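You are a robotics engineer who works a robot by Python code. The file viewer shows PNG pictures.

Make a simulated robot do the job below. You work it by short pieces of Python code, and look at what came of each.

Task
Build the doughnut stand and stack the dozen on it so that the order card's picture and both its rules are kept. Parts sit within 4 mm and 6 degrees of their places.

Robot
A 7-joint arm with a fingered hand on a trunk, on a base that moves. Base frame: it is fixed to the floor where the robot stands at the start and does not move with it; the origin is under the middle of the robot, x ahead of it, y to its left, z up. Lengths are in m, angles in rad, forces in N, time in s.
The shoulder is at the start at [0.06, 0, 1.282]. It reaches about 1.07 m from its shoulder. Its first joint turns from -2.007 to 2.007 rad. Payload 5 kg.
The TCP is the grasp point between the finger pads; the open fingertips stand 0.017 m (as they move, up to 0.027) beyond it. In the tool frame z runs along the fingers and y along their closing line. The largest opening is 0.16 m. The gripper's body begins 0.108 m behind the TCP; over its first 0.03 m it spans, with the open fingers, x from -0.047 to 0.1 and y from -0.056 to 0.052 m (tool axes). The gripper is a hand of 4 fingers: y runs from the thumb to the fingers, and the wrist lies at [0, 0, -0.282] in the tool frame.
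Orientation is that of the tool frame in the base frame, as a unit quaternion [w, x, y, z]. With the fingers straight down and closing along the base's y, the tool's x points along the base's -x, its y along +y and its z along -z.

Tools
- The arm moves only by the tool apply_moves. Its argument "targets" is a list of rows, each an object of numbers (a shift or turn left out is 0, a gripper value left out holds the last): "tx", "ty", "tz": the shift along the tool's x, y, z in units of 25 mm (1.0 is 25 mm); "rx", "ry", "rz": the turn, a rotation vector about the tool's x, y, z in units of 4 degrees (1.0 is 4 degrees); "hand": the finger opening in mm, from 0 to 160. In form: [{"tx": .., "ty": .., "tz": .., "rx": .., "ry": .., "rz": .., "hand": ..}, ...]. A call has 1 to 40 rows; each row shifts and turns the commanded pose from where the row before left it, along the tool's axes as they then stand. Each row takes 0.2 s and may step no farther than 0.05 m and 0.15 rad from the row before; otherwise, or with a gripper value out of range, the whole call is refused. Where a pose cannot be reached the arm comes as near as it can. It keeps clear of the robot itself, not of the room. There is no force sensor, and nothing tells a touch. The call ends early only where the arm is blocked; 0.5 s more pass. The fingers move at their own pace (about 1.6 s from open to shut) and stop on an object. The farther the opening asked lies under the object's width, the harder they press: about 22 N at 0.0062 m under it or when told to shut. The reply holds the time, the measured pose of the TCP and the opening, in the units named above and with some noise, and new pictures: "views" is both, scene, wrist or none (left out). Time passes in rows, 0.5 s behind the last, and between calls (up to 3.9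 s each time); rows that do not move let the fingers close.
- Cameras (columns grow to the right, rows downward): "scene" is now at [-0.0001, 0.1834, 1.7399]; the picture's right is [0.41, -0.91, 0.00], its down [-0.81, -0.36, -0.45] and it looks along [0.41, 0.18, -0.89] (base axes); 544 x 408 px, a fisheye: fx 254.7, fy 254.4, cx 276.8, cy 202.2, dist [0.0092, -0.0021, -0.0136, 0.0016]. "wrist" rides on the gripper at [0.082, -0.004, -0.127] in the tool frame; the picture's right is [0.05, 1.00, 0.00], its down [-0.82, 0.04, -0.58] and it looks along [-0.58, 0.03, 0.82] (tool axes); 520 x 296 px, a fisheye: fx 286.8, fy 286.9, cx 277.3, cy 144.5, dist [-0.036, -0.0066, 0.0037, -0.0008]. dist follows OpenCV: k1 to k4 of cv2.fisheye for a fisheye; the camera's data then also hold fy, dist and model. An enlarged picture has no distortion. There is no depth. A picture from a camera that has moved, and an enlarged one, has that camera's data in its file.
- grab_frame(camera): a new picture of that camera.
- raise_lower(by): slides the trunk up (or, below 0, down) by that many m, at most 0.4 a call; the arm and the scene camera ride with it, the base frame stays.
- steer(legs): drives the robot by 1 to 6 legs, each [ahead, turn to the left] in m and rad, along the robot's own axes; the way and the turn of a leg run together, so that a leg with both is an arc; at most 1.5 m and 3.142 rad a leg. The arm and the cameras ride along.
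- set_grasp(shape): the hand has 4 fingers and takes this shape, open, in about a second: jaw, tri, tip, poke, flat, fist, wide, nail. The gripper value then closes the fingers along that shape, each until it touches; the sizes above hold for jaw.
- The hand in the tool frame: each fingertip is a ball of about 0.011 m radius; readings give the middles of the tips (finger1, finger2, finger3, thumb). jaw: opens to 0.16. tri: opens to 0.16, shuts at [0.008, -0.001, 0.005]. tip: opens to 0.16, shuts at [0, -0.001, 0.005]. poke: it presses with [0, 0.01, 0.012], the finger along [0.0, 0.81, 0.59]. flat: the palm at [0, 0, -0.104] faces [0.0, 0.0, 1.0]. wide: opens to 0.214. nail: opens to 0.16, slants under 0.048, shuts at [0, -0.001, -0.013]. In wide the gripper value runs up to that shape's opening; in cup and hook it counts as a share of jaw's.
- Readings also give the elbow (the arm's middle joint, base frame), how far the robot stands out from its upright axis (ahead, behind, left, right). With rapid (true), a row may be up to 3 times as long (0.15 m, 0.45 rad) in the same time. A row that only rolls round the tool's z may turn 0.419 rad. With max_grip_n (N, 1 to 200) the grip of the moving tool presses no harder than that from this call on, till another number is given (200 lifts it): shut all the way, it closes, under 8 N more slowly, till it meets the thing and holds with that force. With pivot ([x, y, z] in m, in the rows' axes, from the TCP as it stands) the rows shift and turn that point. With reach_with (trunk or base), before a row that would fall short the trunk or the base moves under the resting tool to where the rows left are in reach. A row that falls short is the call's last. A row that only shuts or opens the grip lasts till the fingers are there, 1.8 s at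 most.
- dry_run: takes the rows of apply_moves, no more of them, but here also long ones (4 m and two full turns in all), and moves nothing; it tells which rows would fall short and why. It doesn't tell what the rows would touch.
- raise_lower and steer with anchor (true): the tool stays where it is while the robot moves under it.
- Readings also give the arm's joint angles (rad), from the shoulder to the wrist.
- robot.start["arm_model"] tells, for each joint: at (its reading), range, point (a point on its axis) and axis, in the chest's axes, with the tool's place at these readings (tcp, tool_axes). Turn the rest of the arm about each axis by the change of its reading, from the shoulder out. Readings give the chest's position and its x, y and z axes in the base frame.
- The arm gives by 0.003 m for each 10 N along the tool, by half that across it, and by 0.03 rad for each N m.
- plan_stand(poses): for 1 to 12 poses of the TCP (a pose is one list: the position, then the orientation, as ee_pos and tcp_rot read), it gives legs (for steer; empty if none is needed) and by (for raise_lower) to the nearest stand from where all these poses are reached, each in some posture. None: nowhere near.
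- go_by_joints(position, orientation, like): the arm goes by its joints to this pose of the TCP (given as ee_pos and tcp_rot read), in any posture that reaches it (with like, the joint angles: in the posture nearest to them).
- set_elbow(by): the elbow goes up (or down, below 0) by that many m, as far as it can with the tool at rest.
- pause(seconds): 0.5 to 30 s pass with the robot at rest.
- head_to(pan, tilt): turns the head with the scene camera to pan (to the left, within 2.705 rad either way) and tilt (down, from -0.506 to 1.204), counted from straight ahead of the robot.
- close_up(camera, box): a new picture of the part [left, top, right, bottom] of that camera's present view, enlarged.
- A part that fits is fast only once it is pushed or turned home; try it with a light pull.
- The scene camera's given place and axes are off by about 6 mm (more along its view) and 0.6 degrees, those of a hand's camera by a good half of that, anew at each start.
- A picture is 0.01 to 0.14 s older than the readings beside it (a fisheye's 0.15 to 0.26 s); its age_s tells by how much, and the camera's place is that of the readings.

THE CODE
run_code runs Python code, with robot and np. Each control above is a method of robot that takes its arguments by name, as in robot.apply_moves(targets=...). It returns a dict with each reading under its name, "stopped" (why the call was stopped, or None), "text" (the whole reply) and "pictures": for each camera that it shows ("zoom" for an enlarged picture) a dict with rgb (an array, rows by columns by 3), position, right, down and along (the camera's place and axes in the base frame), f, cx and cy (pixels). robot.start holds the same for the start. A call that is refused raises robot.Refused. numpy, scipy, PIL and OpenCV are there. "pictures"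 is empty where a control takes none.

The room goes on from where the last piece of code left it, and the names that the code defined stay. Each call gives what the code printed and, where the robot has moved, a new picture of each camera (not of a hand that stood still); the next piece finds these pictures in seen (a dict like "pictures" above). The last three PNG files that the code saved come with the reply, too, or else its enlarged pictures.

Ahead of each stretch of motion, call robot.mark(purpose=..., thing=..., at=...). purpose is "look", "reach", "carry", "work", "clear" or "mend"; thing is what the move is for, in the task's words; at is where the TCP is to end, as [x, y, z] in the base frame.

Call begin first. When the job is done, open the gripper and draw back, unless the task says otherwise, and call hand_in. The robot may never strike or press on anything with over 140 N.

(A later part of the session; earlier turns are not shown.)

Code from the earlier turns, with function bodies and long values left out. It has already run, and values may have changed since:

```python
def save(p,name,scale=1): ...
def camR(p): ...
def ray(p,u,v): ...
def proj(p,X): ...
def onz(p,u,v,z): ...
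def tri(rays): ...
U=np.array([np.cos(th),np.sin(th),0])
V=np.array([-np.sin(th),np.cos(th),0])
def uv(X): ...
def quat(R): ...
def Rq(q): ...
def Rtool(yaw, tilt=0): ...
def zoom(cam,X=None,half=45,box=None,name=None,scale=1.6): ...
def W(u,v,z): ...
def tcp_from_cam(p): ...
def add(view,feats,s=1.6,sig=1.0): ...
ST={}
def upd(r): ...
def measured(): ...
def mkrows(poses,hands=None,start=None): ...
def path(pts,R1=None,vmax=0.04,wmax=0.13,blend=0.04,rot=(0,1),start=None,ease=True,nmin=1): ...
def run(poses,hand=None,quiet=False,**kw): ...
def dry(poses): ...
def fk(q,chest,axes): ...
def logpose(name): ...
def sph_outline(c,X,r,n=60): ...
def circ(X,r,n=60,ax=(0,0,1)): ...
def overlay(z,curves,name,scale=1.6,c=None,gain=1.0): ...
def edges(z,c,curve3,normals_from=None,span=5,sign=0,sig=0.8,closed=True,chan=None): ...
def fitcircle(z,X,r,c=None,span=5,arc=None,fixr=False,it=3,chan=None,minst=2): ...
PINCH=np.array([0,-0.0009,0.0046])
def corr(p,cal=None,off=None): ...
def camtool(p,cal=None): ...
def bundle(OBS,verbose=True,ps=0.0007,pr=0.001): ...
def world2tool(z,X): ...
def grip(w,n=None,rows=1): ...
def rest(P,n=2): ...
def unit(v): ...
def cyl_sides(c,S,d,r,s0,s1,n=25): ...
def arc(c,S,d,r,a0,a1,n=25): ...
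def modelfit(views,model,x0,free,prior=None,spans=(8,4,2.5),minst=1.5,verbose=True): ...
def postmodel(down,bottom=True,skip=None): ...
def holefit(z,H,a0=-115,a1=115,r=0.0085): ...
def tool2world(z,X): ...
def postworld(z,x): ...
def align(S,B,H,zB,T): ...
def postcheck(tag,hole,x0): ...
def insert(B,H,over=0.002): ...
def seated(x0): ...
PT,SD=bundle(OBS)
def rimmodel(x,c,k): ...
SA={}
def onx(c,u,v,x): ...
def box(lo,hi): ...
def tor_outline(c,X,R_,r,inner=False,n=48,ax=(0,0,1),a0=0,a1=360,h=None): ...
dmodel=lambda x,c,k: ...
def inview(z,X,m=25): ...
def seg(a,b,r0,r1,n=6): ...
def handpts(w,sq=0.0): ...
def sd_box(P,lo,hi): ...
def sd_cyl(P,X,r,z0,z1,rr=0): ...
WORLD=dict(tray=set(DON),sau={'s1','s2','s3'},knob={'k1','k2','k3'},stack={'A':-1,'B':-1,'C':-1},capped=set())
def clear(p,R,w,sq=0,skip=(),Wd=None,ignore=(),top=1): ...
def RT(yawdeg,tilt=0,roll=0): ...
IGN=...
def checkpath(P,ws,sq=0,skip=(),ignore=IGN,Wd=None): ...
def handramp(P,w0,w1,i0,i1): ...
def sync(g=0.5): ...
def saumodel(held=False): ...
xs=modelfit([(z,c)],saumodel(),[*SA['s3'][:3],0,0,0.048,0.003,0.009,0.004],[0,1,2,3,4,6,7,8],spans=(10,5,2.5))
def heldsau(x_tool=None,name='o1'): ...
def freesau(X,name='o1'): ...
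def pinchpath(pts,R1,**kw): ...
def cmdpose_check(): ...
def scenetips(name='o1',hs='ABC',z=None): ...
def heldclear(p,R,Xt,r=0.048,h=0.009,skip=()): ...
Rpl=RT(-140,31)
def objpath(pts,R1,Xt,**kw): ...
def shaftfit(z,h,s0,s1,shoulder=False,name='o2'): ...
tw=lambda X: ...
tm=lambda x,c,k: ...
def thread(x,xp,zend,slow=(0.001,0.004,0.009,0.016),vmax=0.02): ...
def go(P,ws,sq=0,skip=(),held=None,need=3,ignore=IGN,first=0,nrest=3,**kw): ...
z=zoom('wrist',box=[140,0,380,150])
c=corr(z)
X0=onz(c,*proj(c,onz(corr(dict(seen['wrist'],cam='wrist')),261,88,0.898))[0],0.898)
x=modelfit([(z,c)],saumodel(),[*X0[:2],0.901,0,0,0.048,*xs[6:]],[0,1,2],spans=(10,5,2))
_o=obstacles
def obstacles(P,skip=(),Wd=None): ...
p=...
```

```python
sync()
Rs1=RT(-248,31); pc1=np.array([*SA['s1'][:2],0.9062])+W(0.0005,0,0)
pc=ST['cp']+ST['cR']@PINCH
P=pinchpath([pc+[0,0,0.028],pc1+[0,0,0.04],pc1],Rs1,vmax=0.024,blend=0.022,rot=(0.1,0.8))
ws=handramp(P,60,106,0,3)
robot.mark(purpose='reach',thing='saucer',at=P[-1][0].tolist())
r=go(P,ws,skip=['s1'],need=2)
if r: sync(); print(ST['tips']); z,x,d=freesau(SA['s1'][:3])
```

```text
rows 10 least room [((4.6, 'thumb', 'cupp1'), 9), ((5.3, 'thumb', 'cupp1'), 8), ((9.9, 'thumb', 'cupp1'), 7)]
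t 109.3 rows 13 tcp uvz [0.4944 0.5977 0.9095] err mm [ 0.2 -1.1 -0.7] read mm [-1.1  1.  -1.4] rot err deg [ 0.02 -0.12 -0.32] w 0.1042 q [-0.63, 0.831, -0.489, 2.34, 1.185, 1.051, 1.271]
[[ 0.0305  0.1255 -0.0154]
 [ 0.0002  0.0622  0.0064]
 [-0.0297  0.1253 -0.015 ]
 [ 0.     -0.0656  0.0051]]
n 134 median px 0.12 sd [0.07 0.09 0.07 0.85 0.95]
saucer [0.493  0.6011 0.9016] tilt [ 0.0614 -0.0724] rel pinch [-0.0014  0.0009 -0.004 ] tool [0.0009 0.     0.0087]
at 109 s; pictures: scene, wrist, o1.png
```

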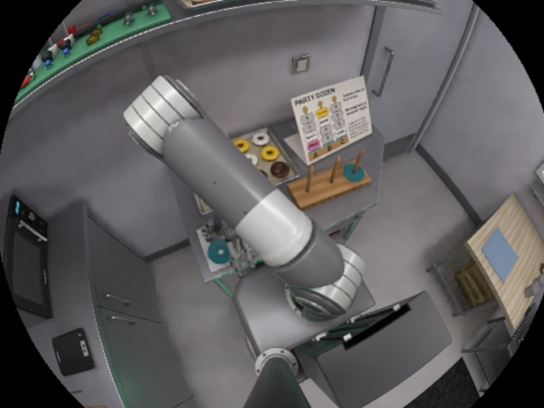

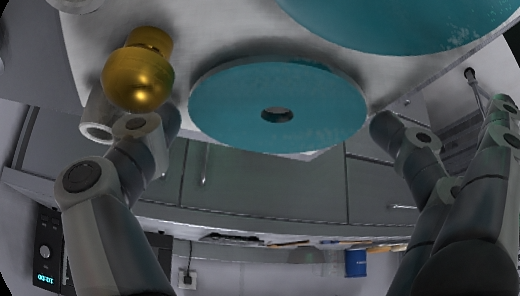

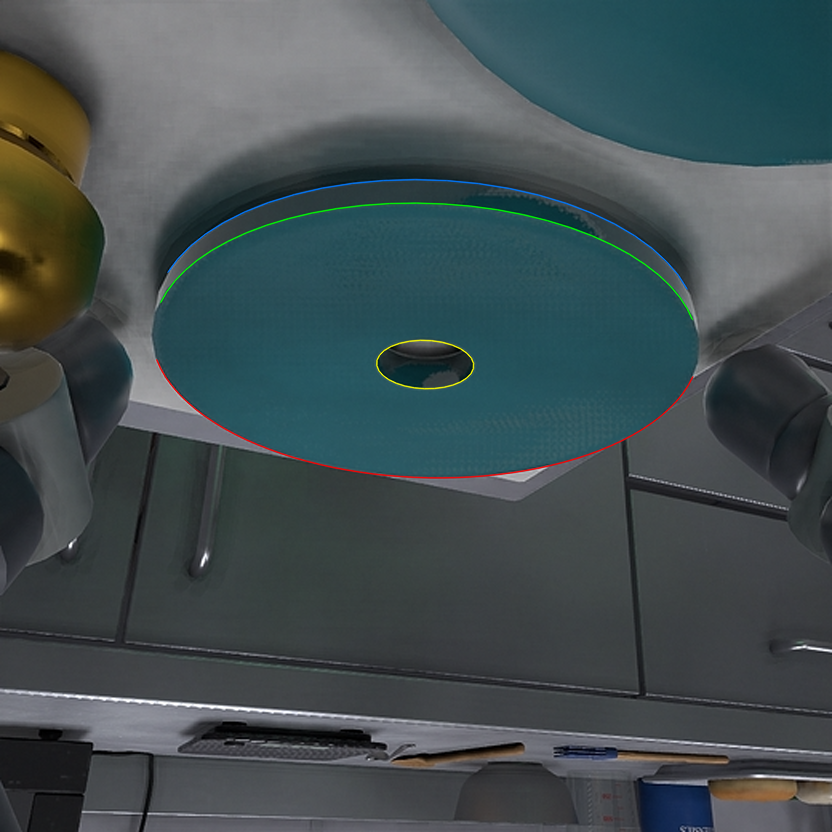

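```python
grip(0,8,rows=4); print(ST['tips'])
pc=ST['cp']+ST['cR']@PINCH; print(uv(pc))
CORL=W(0.4605,0.6395,0); Rcl=RT(-230,31)
P=pinchpath([CORL+W(0.0005,-0.001,pc[2])],Rcl,vmax=0.011,rot=(0.15,1))
robot.mark(purpose='work',thing='saucer',at=P[-1][0].tolist())
r=go(P,90,sq=1.1,skip=['s1'],need=-1,nrest=2,max_grip_n=5)
if r:
    print(ST['tips']); SAUT=world2tool(z,x[:3]); z,x=heldsau()
```

```text
t 111.0 w 0.0971 tips [[-0.0005, 0.0588, 0.0075], [0.0007, -0.0579, 0.0041]] read mm [-1.5  0.8 -0.7]
[[ 0.0305  0.1234 -0.0127]
 [-0.0005  0.0588  0.0075]
 [-0.0299  0.1224 -0.013 ]
 [ 0.0007 -0.0579  0.0041]]
[0.494  0.6013 0.9057]
rows 7 least room [((0.1, 'spare', 'table'), 0), ((3.0, 'spare', 'table'), 1), ((4.4, 'spare', 'table'), 2)]
t 113.0 rows 9 tcp uvz [0.4631 0.6367 0.9094] err mm [ 1.3  0.6 -0.2] read mm [-0.1  0.8 -0.8] rot err deg [0.6  0.18 0.22] w 0.0885 q [-0.738, 0.819, -0.443, 2.295, 1.045, 1.009, 1.279]
[[ 0.03    0.0983  0.0017]
 [-0.0003  0.0555  0.0066]
 [-0.0304  0.0998  0.0021]
 [ 0.0005 -0.0555  0.0037]]
n 124 median px 0.12 sd [0.12 0.08 0.09 1.1  0.95]
saucer [0.4607 0.6387 0.9013] tilt deg (u,v) [0.3879 0.1618] rel pinch [-0.0017 -0.0005 -0.0042] tool [0.0015 0.0007 0.0086]
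at 113 s; pictures: scene, wrist, o1.png
```

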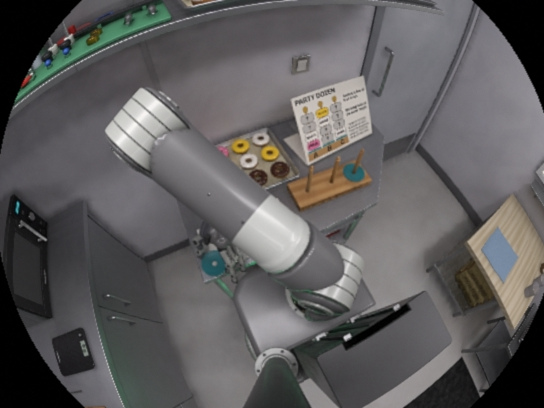

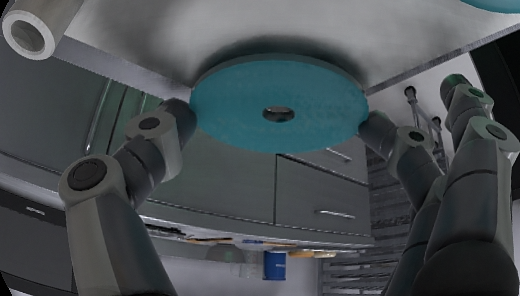

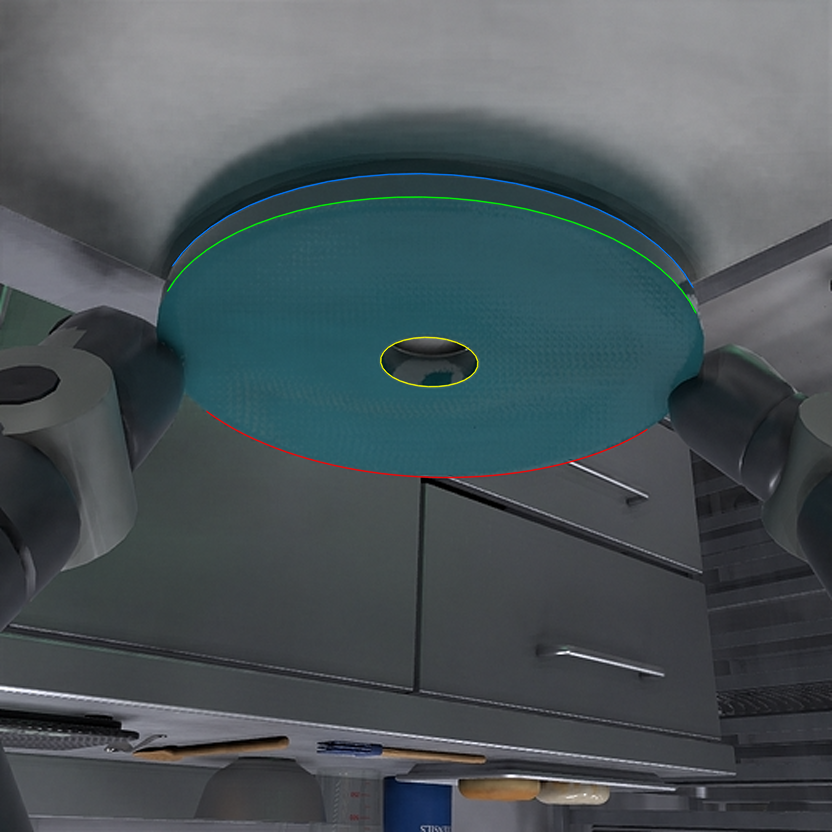

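```python
def regrip(z,x,h):
    d=x[:3]-tool2world(z,PINCH); p0=ST['cp'].copy(); R_=ST['cR']; p=p0+d-[0,0,0.0008]
    robot.mark(purpose='reach',thing='saucer',at=p.tolist())
    run([(p0,R_),(p0+0.6*(p-p0),R_),(p,R_),(p,R_),(p,R_),(p,R_),(p,R_),(p,R_),(p,R_)],hand=[102,None,None,None,0,None,None,None,None],max_grip_n=8); print(ST['tips'])
    z,x=heldsau(np.array([0,-0.001,0.004]),name=None); rel=(x[:3]-tool2world(z,PINCH))[2]
    if rel>-0.0012 and 0.084<ST['w']<0.095:
        robot.mark(purpose='carry',thing='saucer',at=[*PT[h][:2],0.934]); p0=ST['cp'].copy(); t_=world2tool(z,x[:3])
        run([(p0+[0,0,dz],R_) for dz in (0.003,0.008,0.014,0.018,0.018)]); print(ST['tips'])
        z,x=heldsau(t_)
    return z,x
z,x=regrip(z,x,'B')
```

```text
t 116.6 rows 9 tcp uvz [0.4619 0.6361 0.9051] err mm [1.7 0.5 0.4] read mm [-0.4  0.7 -1.9] rot err deg [ 0.3   0.17 -0.24] w 0.0878 q [-0.735, 0.833, -0.435, 2.29, 1.054, 1.005, 1.265]
[[ 0.0304  0.1048  0.0005]
 [ 0.0005  0.0517  0.0056]
 [-0.0303  0.1027  0.0012]
 [ 0.0001 -0.0586  0.0046]]
n 124 median px 0.15 sd [0.11 0.07 0.08 1.03 0.91]
saucer [0.4621 0.6394 0.9022] tilt deg (u,v) [ 0.0096 -0.1815] rel pinch [0.001  0.0009 0.0011] tool [-0.0006 -0.0022  0.0037]
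t 117.8 rows 5 tcp uvz [0.4624 0.6364 0.9216] err mm [ 2.2  0.7 -1.1] read mm [-0.4 -0.5 -0.1] rot err deg [ 0.3   0.25 -0.14] w 0.1022 q [-0.75, 0.782, -0.457, 2.309, 1.009, 1.016, 1.304]
[[ 0.0293  0.1005  0.0027]
 [ 0.0001  0.0534  0.0065]
 [-0.0306  0.0949  0.004 ]
 [ 0.0001 -0.0586  0.0046]]
n 124 median px 0.17 sd [0.13 0.08 0.09 1.11 0.95]
saucer [0.4622 0.6391 0.9192] tilt deg (u,v) [-0.4813 -0.612 ] rel pinch [0.0007 0.0003 0.0016] tool [-0.0006 -0.0016  0.0031]
at 118 s; pictures: scene, wrist, o1.png
```

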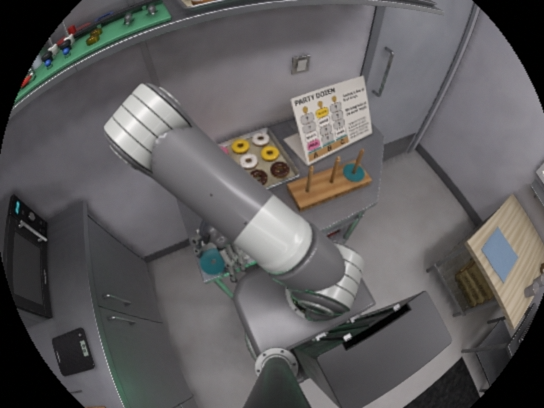

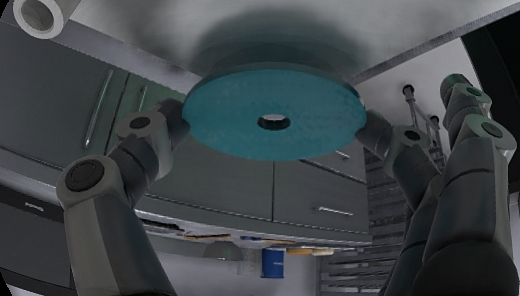

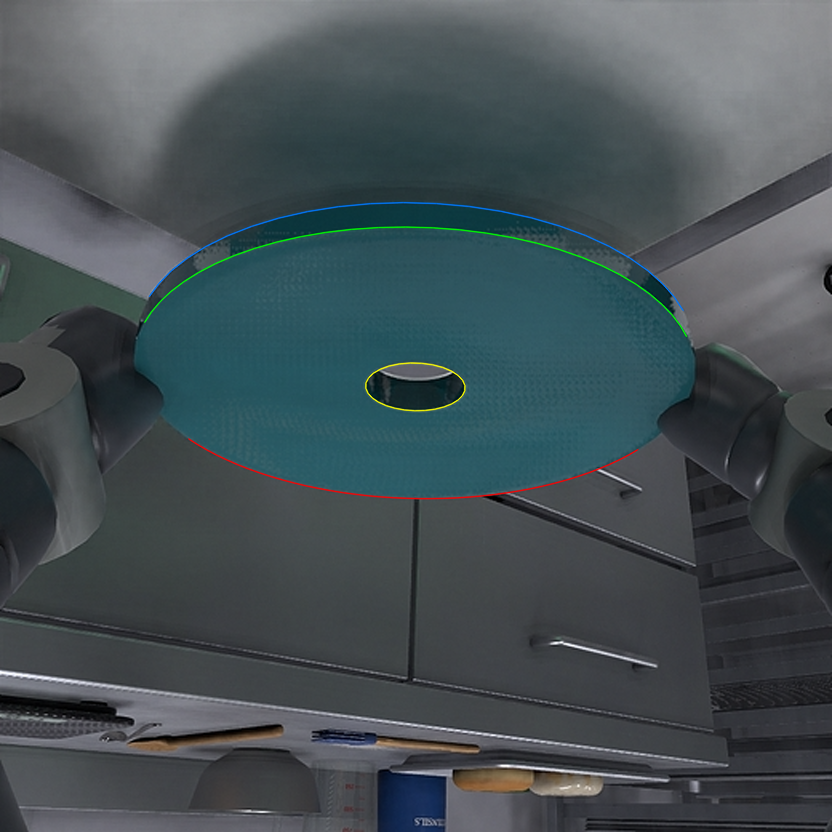

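```python
t_=world2tool(z,x[:3]); upd(robot.pause(seconds=1.0)); print(ST['w'],ST['tips']); z,x=heldsau(t_)
```

```text
0.1024 [[ 0.0293  0.1005  0.0027]
 [ 0.0001  0.0534  0.0065]
 [-0.0306  0.0949  0.004 ]
 [ 0.0001 -0.0586  0.0046]]
n 124 median px 0.18 sd [0.12 0.08 0.09 1.08 0.94]
saucer [0.4625 0.6393 0.9193] tilt deg (u,v) [-0.7922 -0.7021] rel pinch [0.0009 0.0003 0.0018] tool [-0.0007 -0.0018  0.0029]
at 119 s; pictures: scene, wrist, o1.png
```

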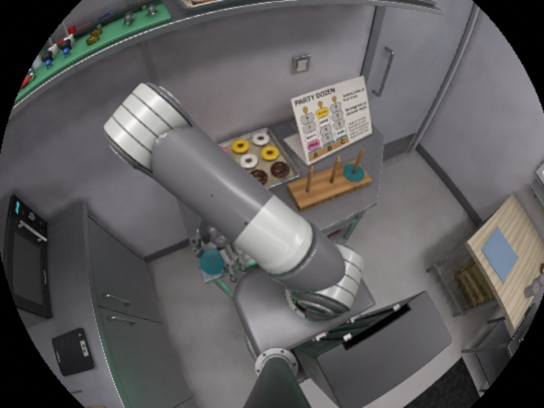

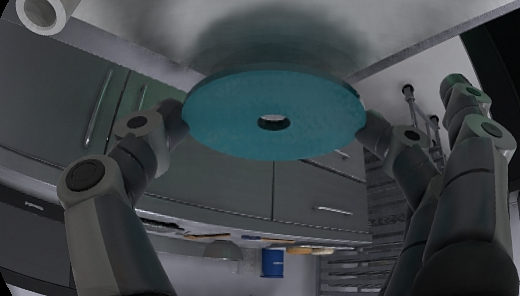

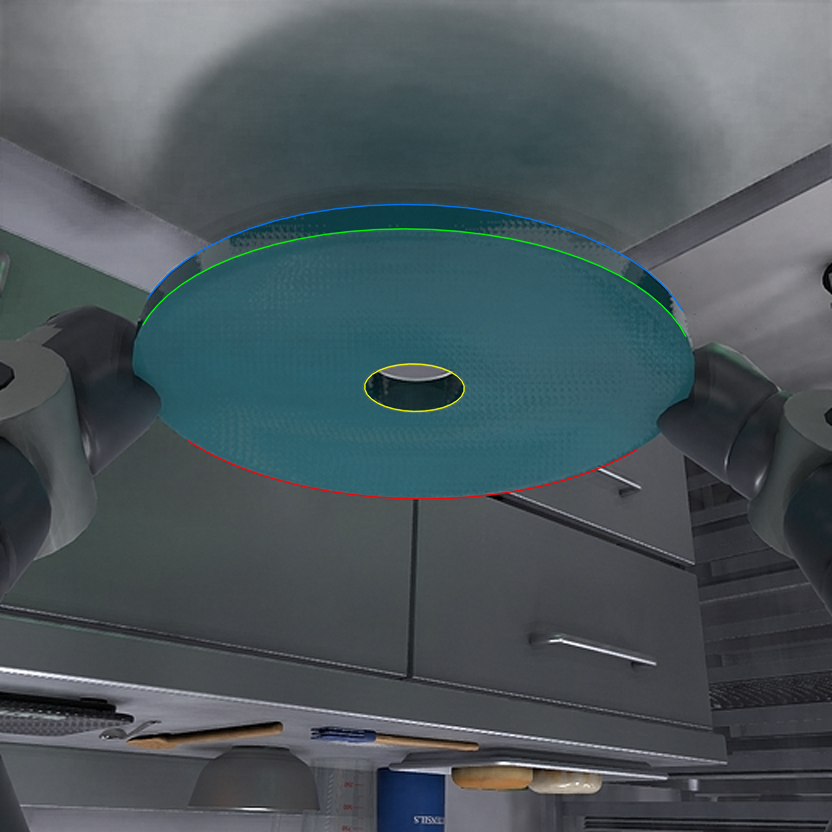

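```python
t_=world2tool(z,x[:3]); upd(robot.pause(seconds=1.0)); print(ST['w'],ST['tips']); z,x=heldsau(t_)
```

```text
0.1024 [[ 0.0293  0.1005  0.0027]
 [ 0.0001  0.0534  0.0065]
 [-0.0306  0.0949  0.004 ]
 [ 0.0001 -0.0586  0.0046]]
n 124 median px 0.19 sd [0.13 0.08 0.09 1.1  0.97]
saucer [0.4625 0.6393 0.9193] tilt deg (u,v) [-0.8048 -0.7104] rel pinch [0.0009 0.0003 0.0018] tool [-0.0007 -0.0018  0.0029]
at 120 s; pictures: scene, wrist, o1.png
```

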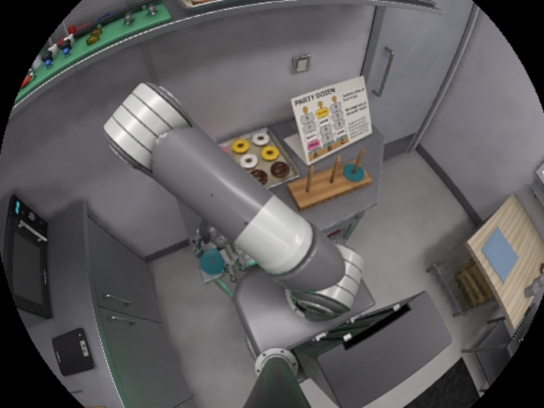

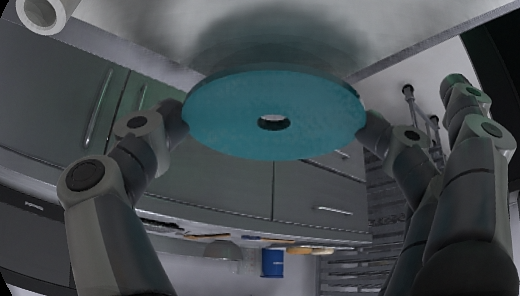

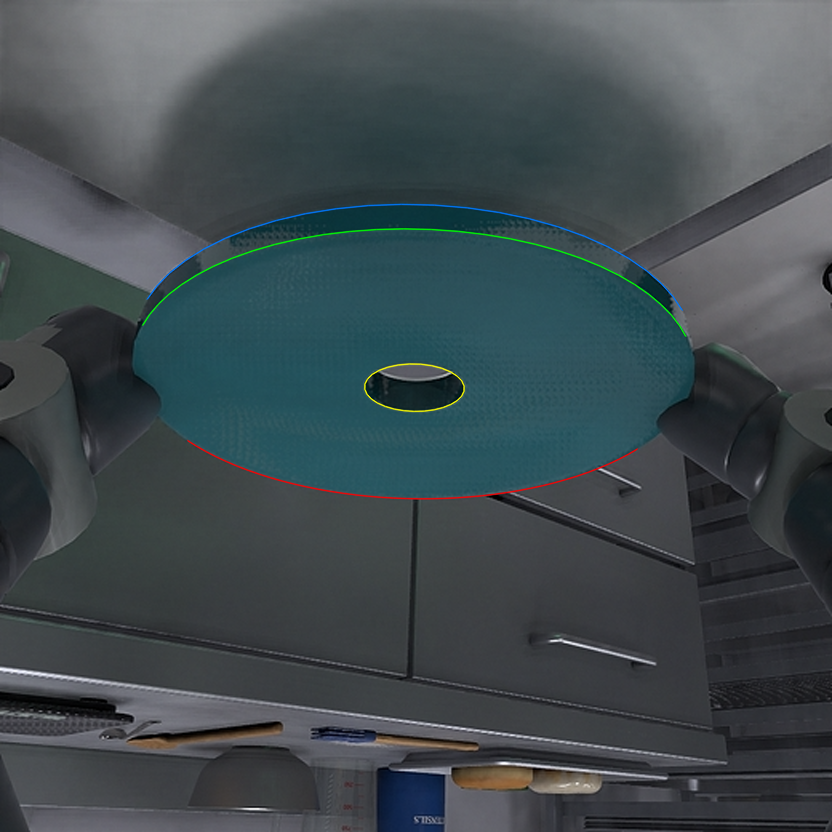

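```python
def sau_to_tip(h,pts,blend,rot):
    global SAUT
    top=np.array([*PT[h][:2],0])
    P=objpath(pts+[top+[0,0,1.13],top+[0,0,1.082]],Rpl,SAUT,vmax=0.04,blend=blend,rot=rot)
    P+=[(P[-1][0]-[0,0,a],Rpl) for a in (0.006,0.011,0.0145)]
    return go(P,90,sq=1.15,held=(SAUT,),need=5)
def tipcheck(h):
    z,x=heldsau()
    zp=zoom('wrist',box=[225,0,325,100]); xp=shaftfit(zp,h,0.022,0.06,False,name=None)
    print('shaft-saucer mm',1000*uv(xp-x[:3])); return z,x,xp
SAUT=world2tool(z,x[:3]); WORLD['sau'].discard('s1'); sync()
r=sau_to_tip('B',[W(0.47,0.63,1.01),W(0.52,0.36,1.14)],[0.06,0.1,0.035],(0.1,0.75))
if r: z,x,xp=tipcheck('B')
```

```text
rows 28 least room [((17.2, 'spare', 'table'), 0), ((24.2, 'spare', 'table'), 1), ((34.8, 'spare', 'postC'), 27)]
held room [((11.6, 'postB'), 27), ((12.9, 'postB'), 26), ((14.2, 'postB'), 25)]
t 126.0 rows 31 tcp uvz [0.5752 0.0981 1.0697] err mm [-1.8  0.1  0.1] read mm [-2.1 -0.5 -0.3] rot err deg [ 0.15 -0.19  0.14] w 0.1024 q [-0.072, 0.695, -0.628, 1.822, -0.443, 1.105, 0.173]
n 124 median px 0.15 sd [0.08 0.13 0.09 1.03 1.2 ]
saucer [0.5726 0.0982 1.0673] tilt deg (u,v) [1.8698 0.459 ] rel pinch [-0.0002  0.0009  0.0015] tool [-0.0004 -0.0017  0.0031]
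n 73 median px 0.09 sd [0.08 0.12]
shaft-saucer mm [  1.515    0.2856 -11.7588]
at 126 s; pictures: scene, wrist, o1.png
```

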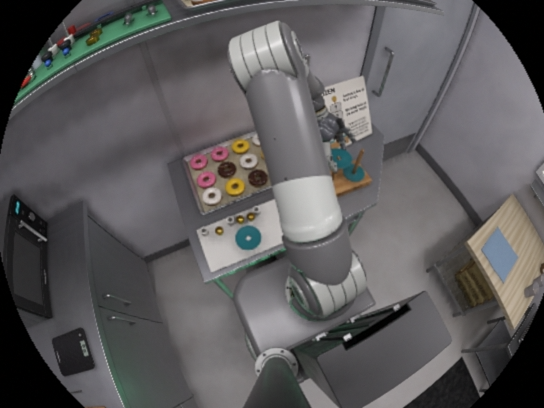

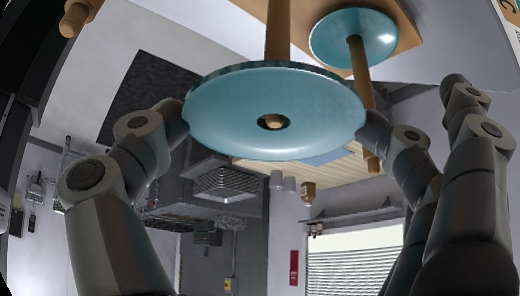

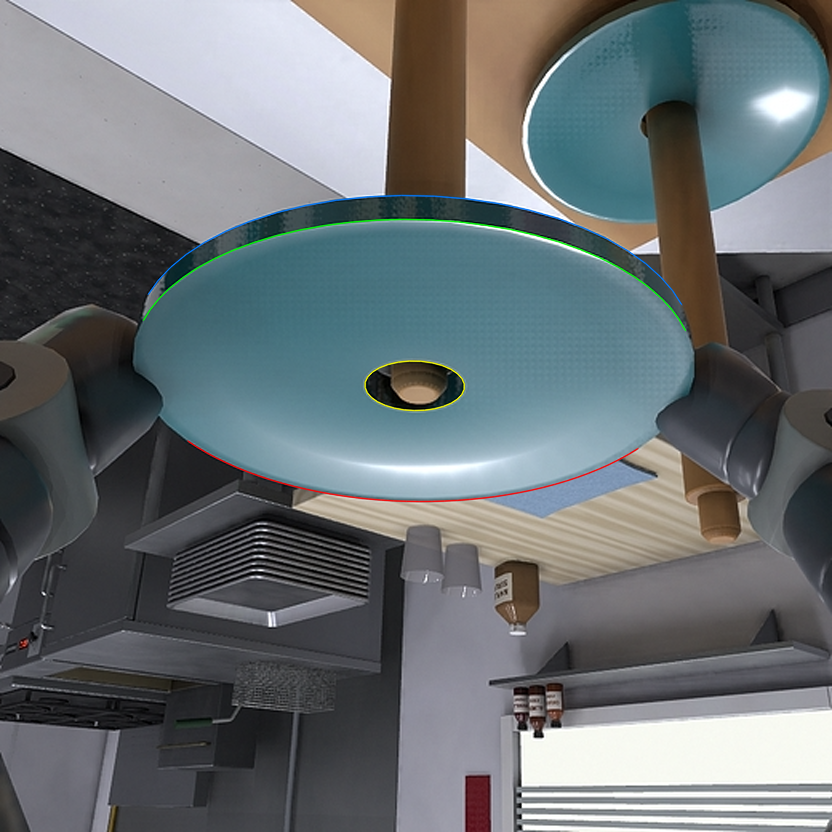

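```python
def sau_down(z,x,xp,h):
    rel=(x[:3]-tool2world(z,PINCH))[2]
    P=thread(x,xp,0.9288+rel,slow=(0.0003,0.0015,0.004,0.009,0.016))
    r=go(P,90,sq=1.15,ignore=IGN+[('body','post'+h)],need=4,nrest=2)
    if r: return heldsau()
z,x=sau_down(z,x,xp,'B')
```

```text
rows 14 least room [((5.4, 'spare', 'sauC'), 13), ((9.0, 'spare', 'sauC'), 12), ((14.7, 'spare', 'board'), 11)]
t 129.3 rows 16 tcp uvz [0.5759 0.1001 0.9365] err mm [-2.6  1.8  3.9] read mm [-1.9  0.1  3.1] rot err deg [ 0.39 -0.31  0.  ] w 0.1024 q [0.0, 0.958, -0.529, 1.777, -0.307, 0.874, 0.304]
n 110 median px 0.16 sd [0.08 0.13 0.09 0.99 1.14]
saucer [0.5733 0.1002 0.9341] tilt deg (u,v) [2.2089 0.4312] rel pinch [-0.0002  0.0009  0.0015] tool [-0.0004 -0.0017  0.0031]
at 129 s; pictures: scene, wrist, o1.png
```

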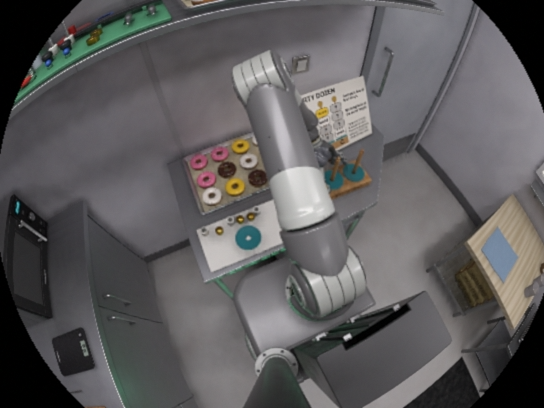

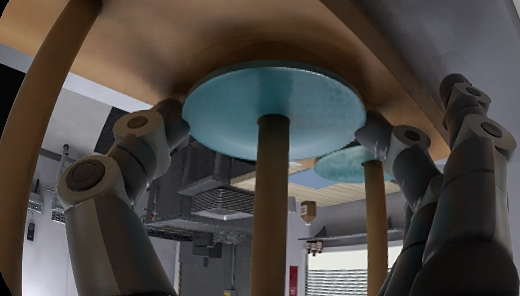

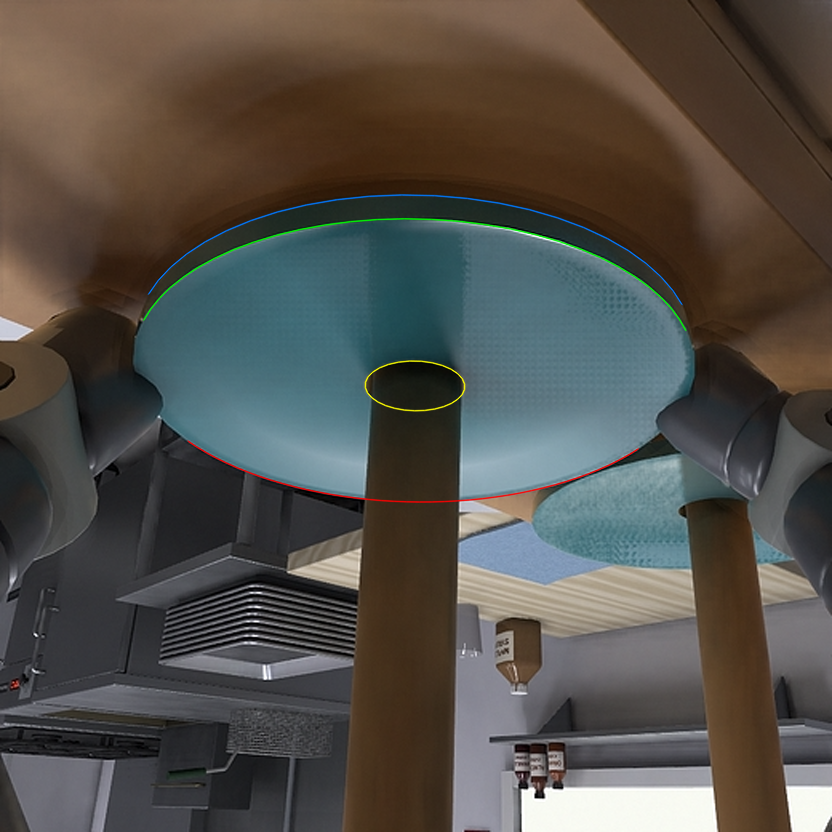

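```python
WORLD['stack']['B']=0
for tilt in (8,12):
  for yaw in (-215,-222,-228,-234):
    R=RT(yaw,tilt); pc=np.array([*SA['s2'][:2],0.9058])
    print(tilt,yaw,clear(pc-R@PINCH,R,0.106,0,['s2'],None,IGN,top=2),clear(pc-R@PINCH,R,0.088,1.1,['s2'],None,IGN,top=2))
Rs2=RT(-222,8); pc2=np.array([*SA['s2'][:2],0.9062])
ST['cp']=ST['cp']+W(-0.001,0,0)
pc=ST['cp']+ST['cR']@PINCH
P=pinchpath([[pc[0],pc[1],1.125],W(0.52,0.33,1.125),pc2+[0,0,0.11],pc2],Rs2,vmax=0.045,wmax=0.145,blend=[0.045,0.08,0.06],rot=(0.22,0.85))
print(len(P),min(clear(p,R,0.106,0,['s2'],None,IGN+[('body','postB'),('finger','sauB'),('thumb','sauB')]) for p,R in P))
P2=path([CORL+[0,0,0.9058]],Rcl,start=(pc2,Rs2),vmax=0.015); P2=[(p-R@PINCH,R) for p,R in P2]
print([clear(p,R,0.088,1.1,['s2'],None,IGN) for p,R in P2]); dry(P+P2)
```

```text
8 -215 [(13.1, 'thumb', 'k1'), (18.0, 'spare', 'mat')] [(-1.6, 'spare', 'mat'), (8.9, 'spare', 'table')]
8 -222 [(14.1, 'thumb', 'k1'), (16.3, 'thumb', 'cupp2')] [(-1.6, 'spare', 'mat'), (8.9, 'spare', 'table')]
8 -228 [(10.5, 'thumb', 'cupp2'), (16.7, 'thumb', 'k1')] [(-1.6, 'spare', 'mat'), (8.9, 'spare', 'table')]
8 -234 [(5.4, 'thumb', 'cupp2'), (13.9, 'thumb', 'k2')] [(-1.6, 'spare', 'mat'), (8.9, 'spare', 'table')]
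12 -215 [(13.1, 'thumb', 'k1'), (15.7, 'spare', 'mat')] [(-3.6, 'spare', 'mat'), (6.9, 'spare', 'table')]
12 -222 [(14.3, 'thumb', 'k1'), (15.6, 'thumb', 'cupp2')] [(-3.6, 'spare', 'mat'), (6.9, 'spare', 'table')]
12 -228 [(9.9, 'thumb', 'cupp2'), (16.0, 'spare', 'mat')] [(-3.6, 'spare', 'mat'), (6.9, 'spare', 'table')]
12 -234 [(5.0, 'thumb', 'cupp2'), (12.7, 'thumb', 'k2')] [(-3.6, 'spare', 'mat'), (6.9, 'spare', 'table')]
22 (14.1, 'thumb', 'k1')
[(-1.4, 'spare', 'mat'), (-2.0, 'spare', 'mat'), (-3.0, 'spare', 'mat'), (-4.3, 'spare', 'mat'), (-5.5, 'spare', 'mat'), (-6.7, 'spare', 'mat'), (-5.7, 'spare', 'mat'), (-1.5, 'spare', 'mat'), (0.5, 'spare', 'table'), (0.4, 'spare', 'table'), (2.6, 'spare', 'table'), (5.2, 'spare', 'table'), (7.0, 'spare', 'table'), (7.4, 'spare', 'table')]
every row is in reach
fingertips at the last pose, as now bent (base frame): [[0.221, 0.648, 0.891], [0.223, 0.701, 0.904], [0.18, 0.68, 0.921], [0.285, 0.795, 0.905]]
at 129 s; pictures: scene, wrist
```

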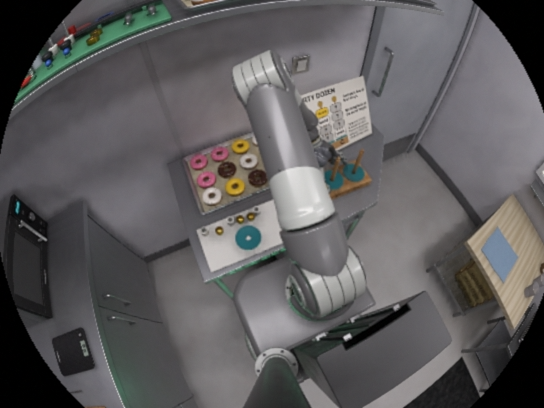

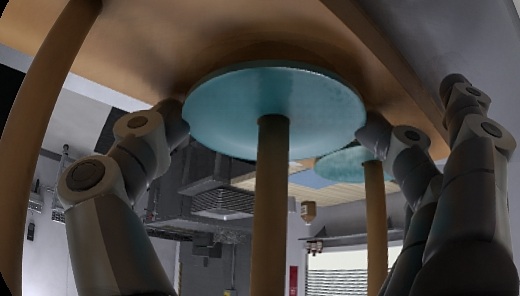

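```python
robot.mark(purpose='clear',thing='saucer',at=(ST['cp']+[0,0,0.18]).tolist())
p0=ST['cp']+[0,0,0.0025]
run([(p0,ST['cR']),(p0,ST['cR'])],hand=[None,105],quiet=True); sync()
Rs2=RT(-228,4); pc2=np.array([*SA['s2'][:2],0.9065])
pc=ST['cp']+ST['cR']@PINCH
P=pinchpath([[pc[0],pc[1],1.125],W(0.53,0.33,1.125),pc2+[0,0,0.11],pc2+[0,0,0.01]],Rs2,vmax=0.045,wmax=0.145,blend=[0.045,0.08,0.06],rot=(0.22,0.85))
P+=[(P[-1][0]-[0,0,a],Rs2) for a in (0.005,0.009)]
robot.mark(purpose='reach',thing='saucer',at=P[-1][0].tolist())
r=go(P,105,skip=['s2'],ignore=IGN+[('body','postB'),('finger','sauB'),('thumb','sauB')])
if r: sync(); z,x,d=freesau(SA['s2'][:3]); zs=zoom('scene',X=PT['B']+[0,0,0.06],name='b')
```

```text
rows 26 least room [((11.4, 'thumb', 'cupp2'), 25), ((11.9, 'thumb', 'cupp2'), 24), ((12.7, 'thumb', 'cupp2'), 23)]
t 135.9 rows 29 tcp uvz [0.5005 0.4899 0.9116] err mm [-0.3 -1.3 -0.5] read mm [-2.8 -0.9 -0.9] rot err deg [-0.05  0.22  0.  ] w 0.1047 q [-0.428, 0.609, -0.23, 2.468, 0.979, 0.251, 1.525]
n 134 median px 0.18 sd [0.05 0.04 0.1  1.93 1.71]
saucer [0.5009 0.4908 0.9005] tilt [ 0.135  -0.3774] rel pinch [-0.      0.0001 -0.0065] tool [ 0.0003 -0.0009  0.0111]
at 136 s; pictures: scene, wrist, o1.png, b.png
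```

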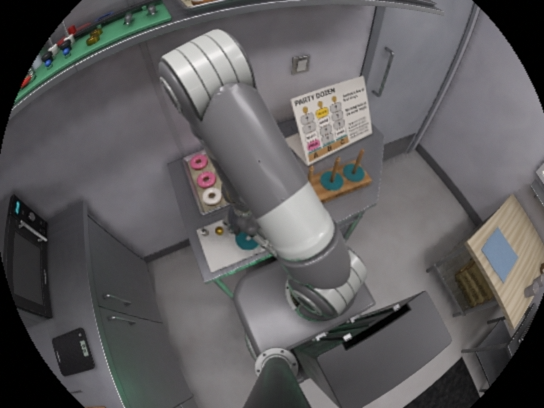

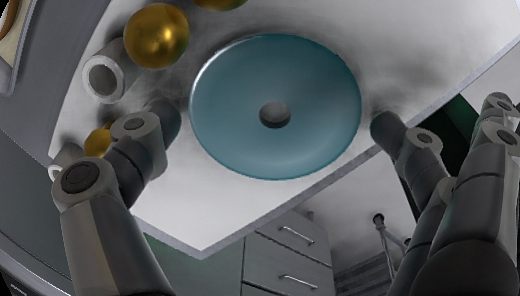

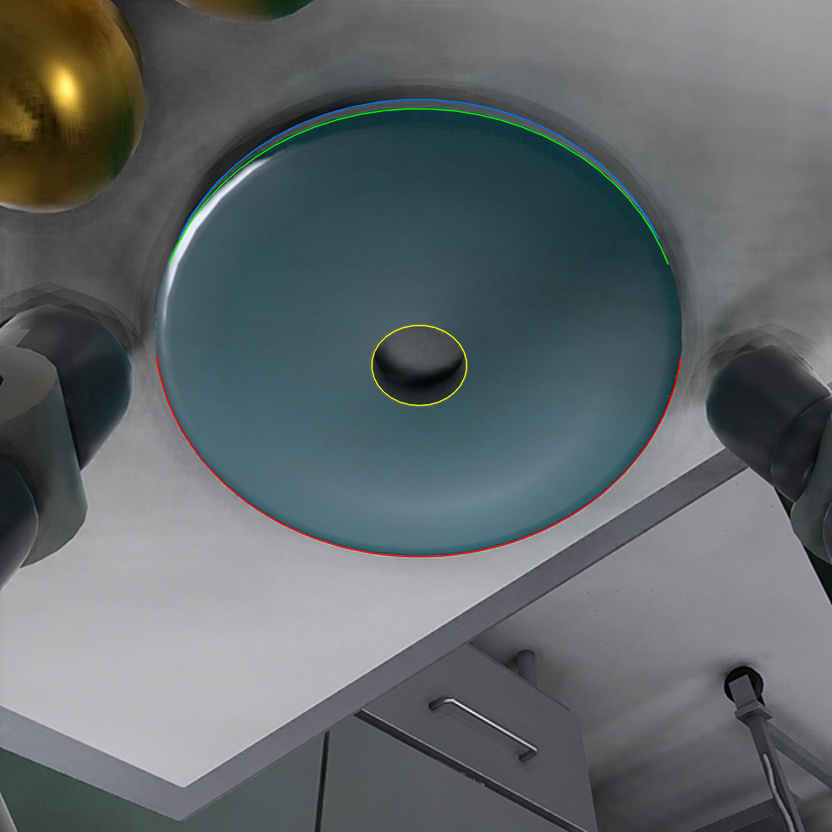

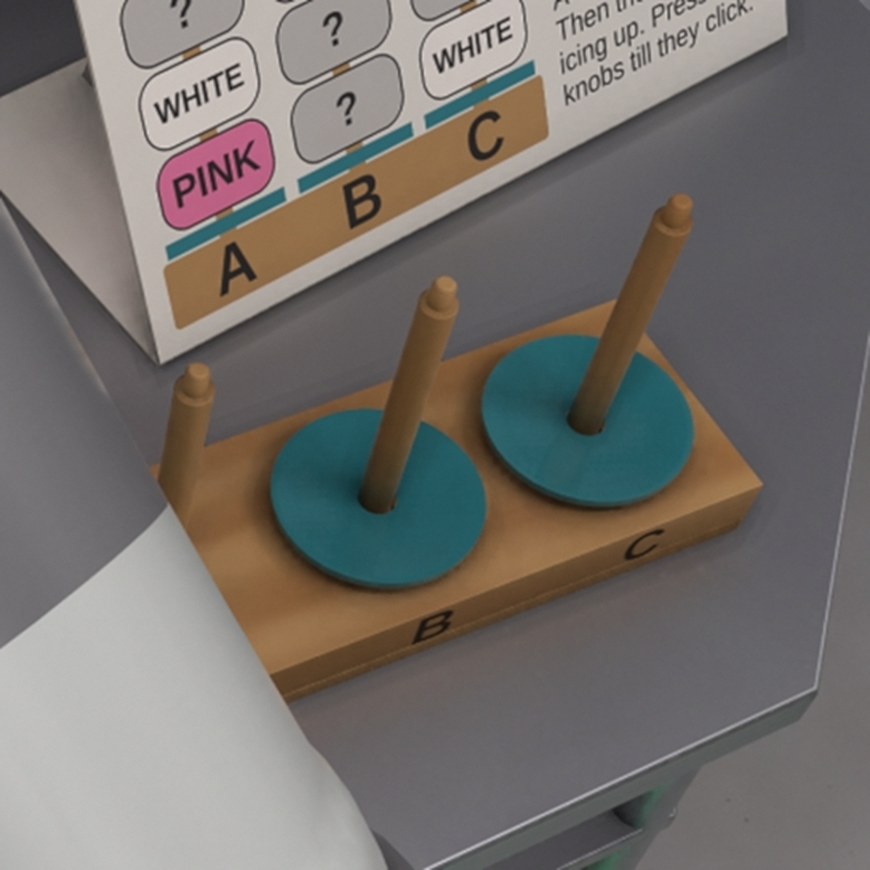

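```python
p=ST['cp']+d+[0,0,0.0047]; R_=ST['cR']
pc=p+R_@PINCH
Rsl=RT(-230,8)
P2=path([CORL+W(0.0005,-0.0005,pc[2])],Rsl,start=(pc,R_),vmax=0.018,rot=(0.3,0.8)); P2=[(q_-R@PINCH,R) for q_,R in P2]
t=robot.dry_run(targets=mkrows([(p,R_)]+P2))['text']; print(t[:200]); print([clear(q_,R,0.088,1.0,['s2'],None,IGN) for q_,R in P2])
if t.startswith('every'):
    run([(p,R_)]*6,hand=[None,0,None,None,None,None],max_grip_n=8); print(ST['tips'])
    robot.mark(purpose='work',thing='saucer',at=P2[-1][0].tolist())
    r=run(rest(P2,2),max_grip_n=5); print(ST['tips'])
    SAUT=np.array([0,-0.001,0.0095]); z,x=heldsau()
```

```text
every row is in reach
fingertips at the last pose, as now bent (base frame): [[0.213, 0.624, 0.917], [0.219, 0.692, 0.902], [0.163, 0.656, 0.926], [0.289, 0.799, 0.904]]
[(2.0, 'spare', 'mat'), (2.0, 'spare', 'mat'), (2.0, 'spare', 'mat'), (2.0, 'spare', 'mat'), (2.3, 'spare', 'mat'), (4.3, 'spare', 'mat'), (7.6, 'spare', 'mat'), (10.9, 'spare', 'table'), (11.9, 'spare', 'table'), (13.5, 'spare', 'table'), (14.6, 'spare', 'table'), (15.0, 'spare', 'table')]
t 138.5 rows 6 tcp uvz [0.5007 0.4912 0.9105] err mm [0.8 0.4 0.6] read mm [ 0.3 -0.5 -1.4] rot err deg [0.01 0.12 0.01] w 0.0868 q [-0.415, 0.614, -0.216, 2.468, 0.991, 0.241, 1.517]
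[[ 0.03    0.1025  0.0025]
 [ 0.0003  0.0525  0.0063]
 [-0.0305  0.0955  0.0023]
 [ 0.0003 -0.0582  0.0037]]
t 141.4 rows 14 tcp uvz [0.4607 0.6389 0.9093] err mm [ 0.   0.9 -0.6] read mm [-0.5  1.1 -1. ] rot err deg [-0.09  0.11 -0.27] w 0.0876 q [-0.806, 0.637, -0.209, 2.396, 1.025, 0.339, 1.874]
[[ 0.0295  0.1066 -0.0005]
 [-0.0003  0.0533  0.0054]
 [-0.0301  0.0986  0.0018]
 [ 0.0003 -0.0582  0.0037]]
n 124 median px 0.15 sd [0.07 0.05 0.14 2.02 1.74]
saucer [0.4618 0.6404 0.9005] tilt deg (u,v) [ 0.0275 -0.3038] rel pinch [ 0.0007  0.0005 -0.0043] tool [ 0.0007 -0.0018  0.0088]
at 141 s; pictures: scene, wrist, o1.png
```

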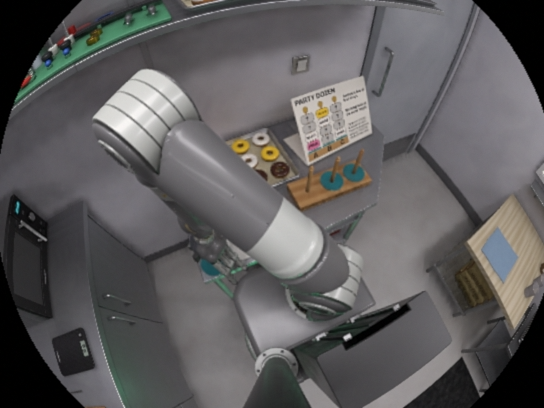

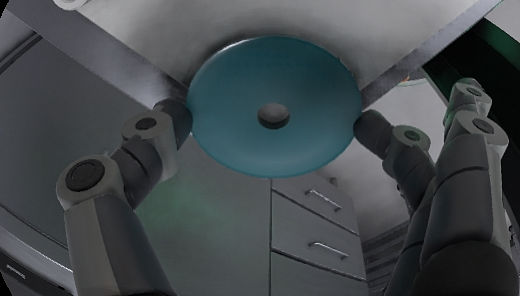

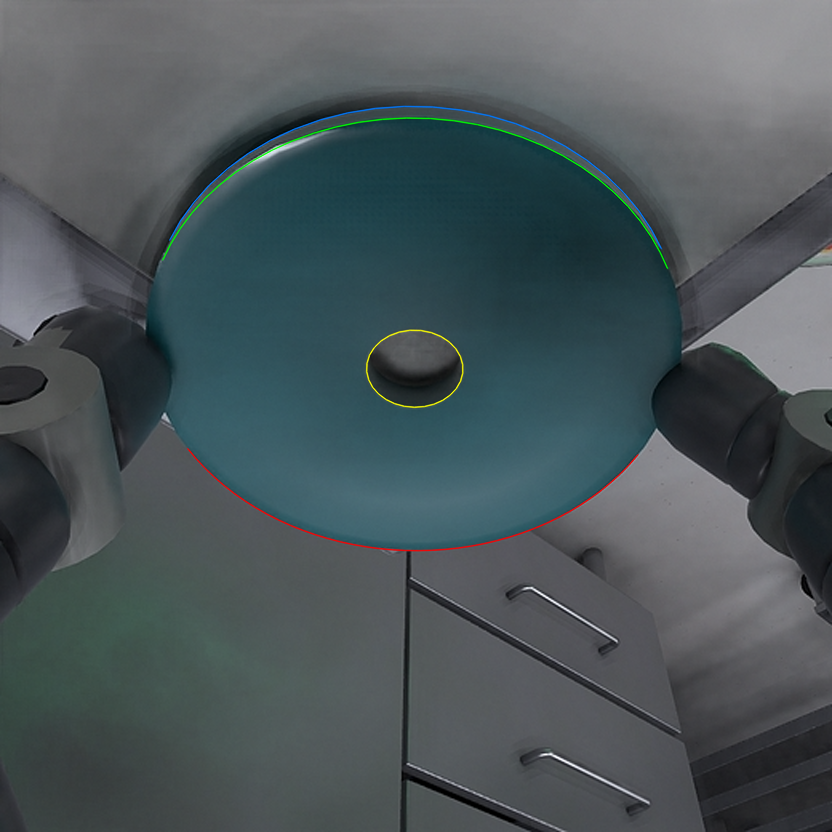

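```python
d=x[:3]-tool2world(z,PINCH); pc=ST['cp']+ST['cR']@PINCH; tg=pc+d+[0,0,-0.0003]
P=[(ST['cp'].copy(),ST['cR'])]+pinchpath([tg],Rcl,vmax=0.003,wmax=0.11)
robot.mark(purpose='reach',thing='saucer',at=P[-1][0].tolist())
r=go(P,104,skip=['s2'],need=1,first=2)
if r:
    z,x,d=freesau(x[:3],name=None)
    if np.abs(d[:2]).max()<0.003 and -0.001<d[2]<0.002:
        grip(0,8,rows=6); print(ST['tips']); z,x=heldsau(world2tool(z,x[:3]))
```

```text
rows 6 least room [((21.4, 'spare', 'table'), 5), ((23.5, 'spare', 'table'), 4), ((28.5, 'spare', 'table'), 3)]
t 144.2 rows 9 tcp uvz [0.4636 0.6369 0.9031] err mm [ 1.  -0.2 -1.6] read mm [-0.7 -0.6 -2.3] rot err deg [-0.03  0.25 -0.15] w 0.1036 q [-0.394, 0.773, -0.086, 2.279, 0.906, 0.733, 1.489]
n 134 median px 0.13 sd [0.09 0.06 0.06 0.88 0.78]
saucer [0.463  0.6395 0.9004] tilt [-0.014  -0.0969] rel pinch [0.0002 0.0002 0.0013] tool [-0.0007 -0.0012  0.0035]
t 146.9 w 0.1009 tips [[0.0001, 0.0525, 0.0057], [0.0001, -0.059, 0.0033]] read mm [-0.7 -0.6 -2.5]
[[ 0.03    0.0972  0.0042]
 [ 0.0001  0.0525  0.0057]
 [-0.0298  0.0938  0.0036]
 [ 0.0001 -0.059   0.0033]]
n 124 median px 0.14 sd [0.12 0.08 0.09 1.03 0.91]
saucer [0.4635 0.6398 0.9006] tilt deg (u,v) [-0.2998 -0.2824] rel pinch [0.0008 0.0005 0.0017] tool [-0.0008 -0.0018  0.0031]
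at 147 s; pictures: scene, wrist, o1.png
```

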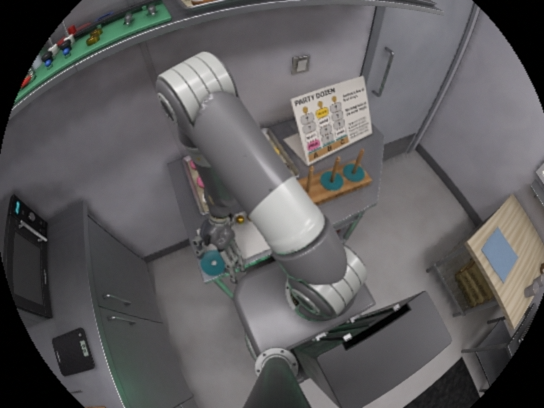

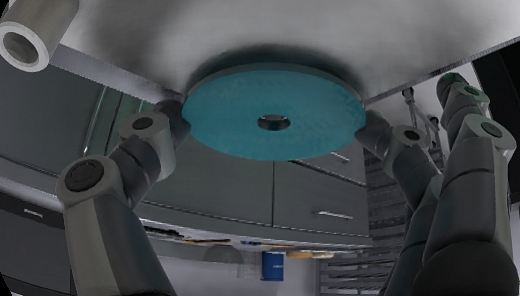

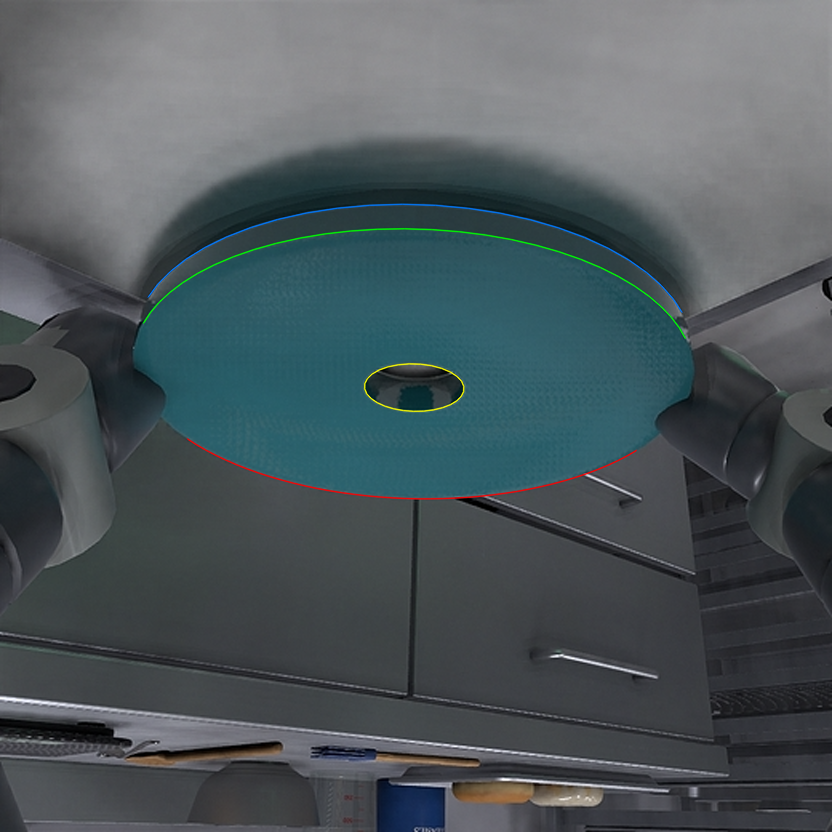

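```python
SAUT=world2tool(z,x[:3]); WORLD['sau'].discard('s2'); sync()
robot.mark(purpose='carry',thing='saucer',at=[*PT['A'][:2],0.936])
top=np.array([*PT['A'][:2],0])
P=objpath([W(0.464,0.638,1.0),W(0.52,0.42,1.135),top+[0,0,1.13],top+[0,0,1.082]],Rpl,SAUT,vmax=0.036,blend=[0.06,0.1,0.035],rot=(0.1,0.8))
P+=[(P[-1][0]-[0,0,a],Rpl) for a in (0.006,0.011,0.0145)]
r=go(P,90,sq=1.15,held=(SAUT,),need=5,first=1)
if r: z,x,xp=tipcheck('A')
```

```text
rows 26 least room [((8.9, 'spare', 'table'), 1), ((21.3, 'spare', 'table'), 2), ((35.3, 'spare', 'postB'), 25)]
held room [((3.5, 'mat'), 0), ((11.6, 'postA'), 25), ((12.5, 'mat'), 1)]
t 152.9 rows 29 tcp uvz [0.5809 0.2096 1.069 ] err mm [ 0.5  1.6 -0.7] read mm [-0.6  0.4 -2.4] rot err deg [ 0.12 -0.11  0.13] w 0.1011 q [-0.059, 0.567, -0.332, 1.93, -0.639, 1.19, 0.487]
n 124 median px 0.17 sd [0.09 0.15 0.1  1.16 1.41]
saucer [0.5782 0.2099 1.0668] tilt deg (u,v) [2.1106 0.3339] rel pinch [-0.0004  0.0011  0.0017] tool [-0.0006 -0.002   0.0029]
n 63 median px 0.08 sd [0.08 0.14]
shaft-saucer mm [  0.3053  -1.3095 -11.3195]
at 153 s; pictures: scene, wrist, o1.png
```

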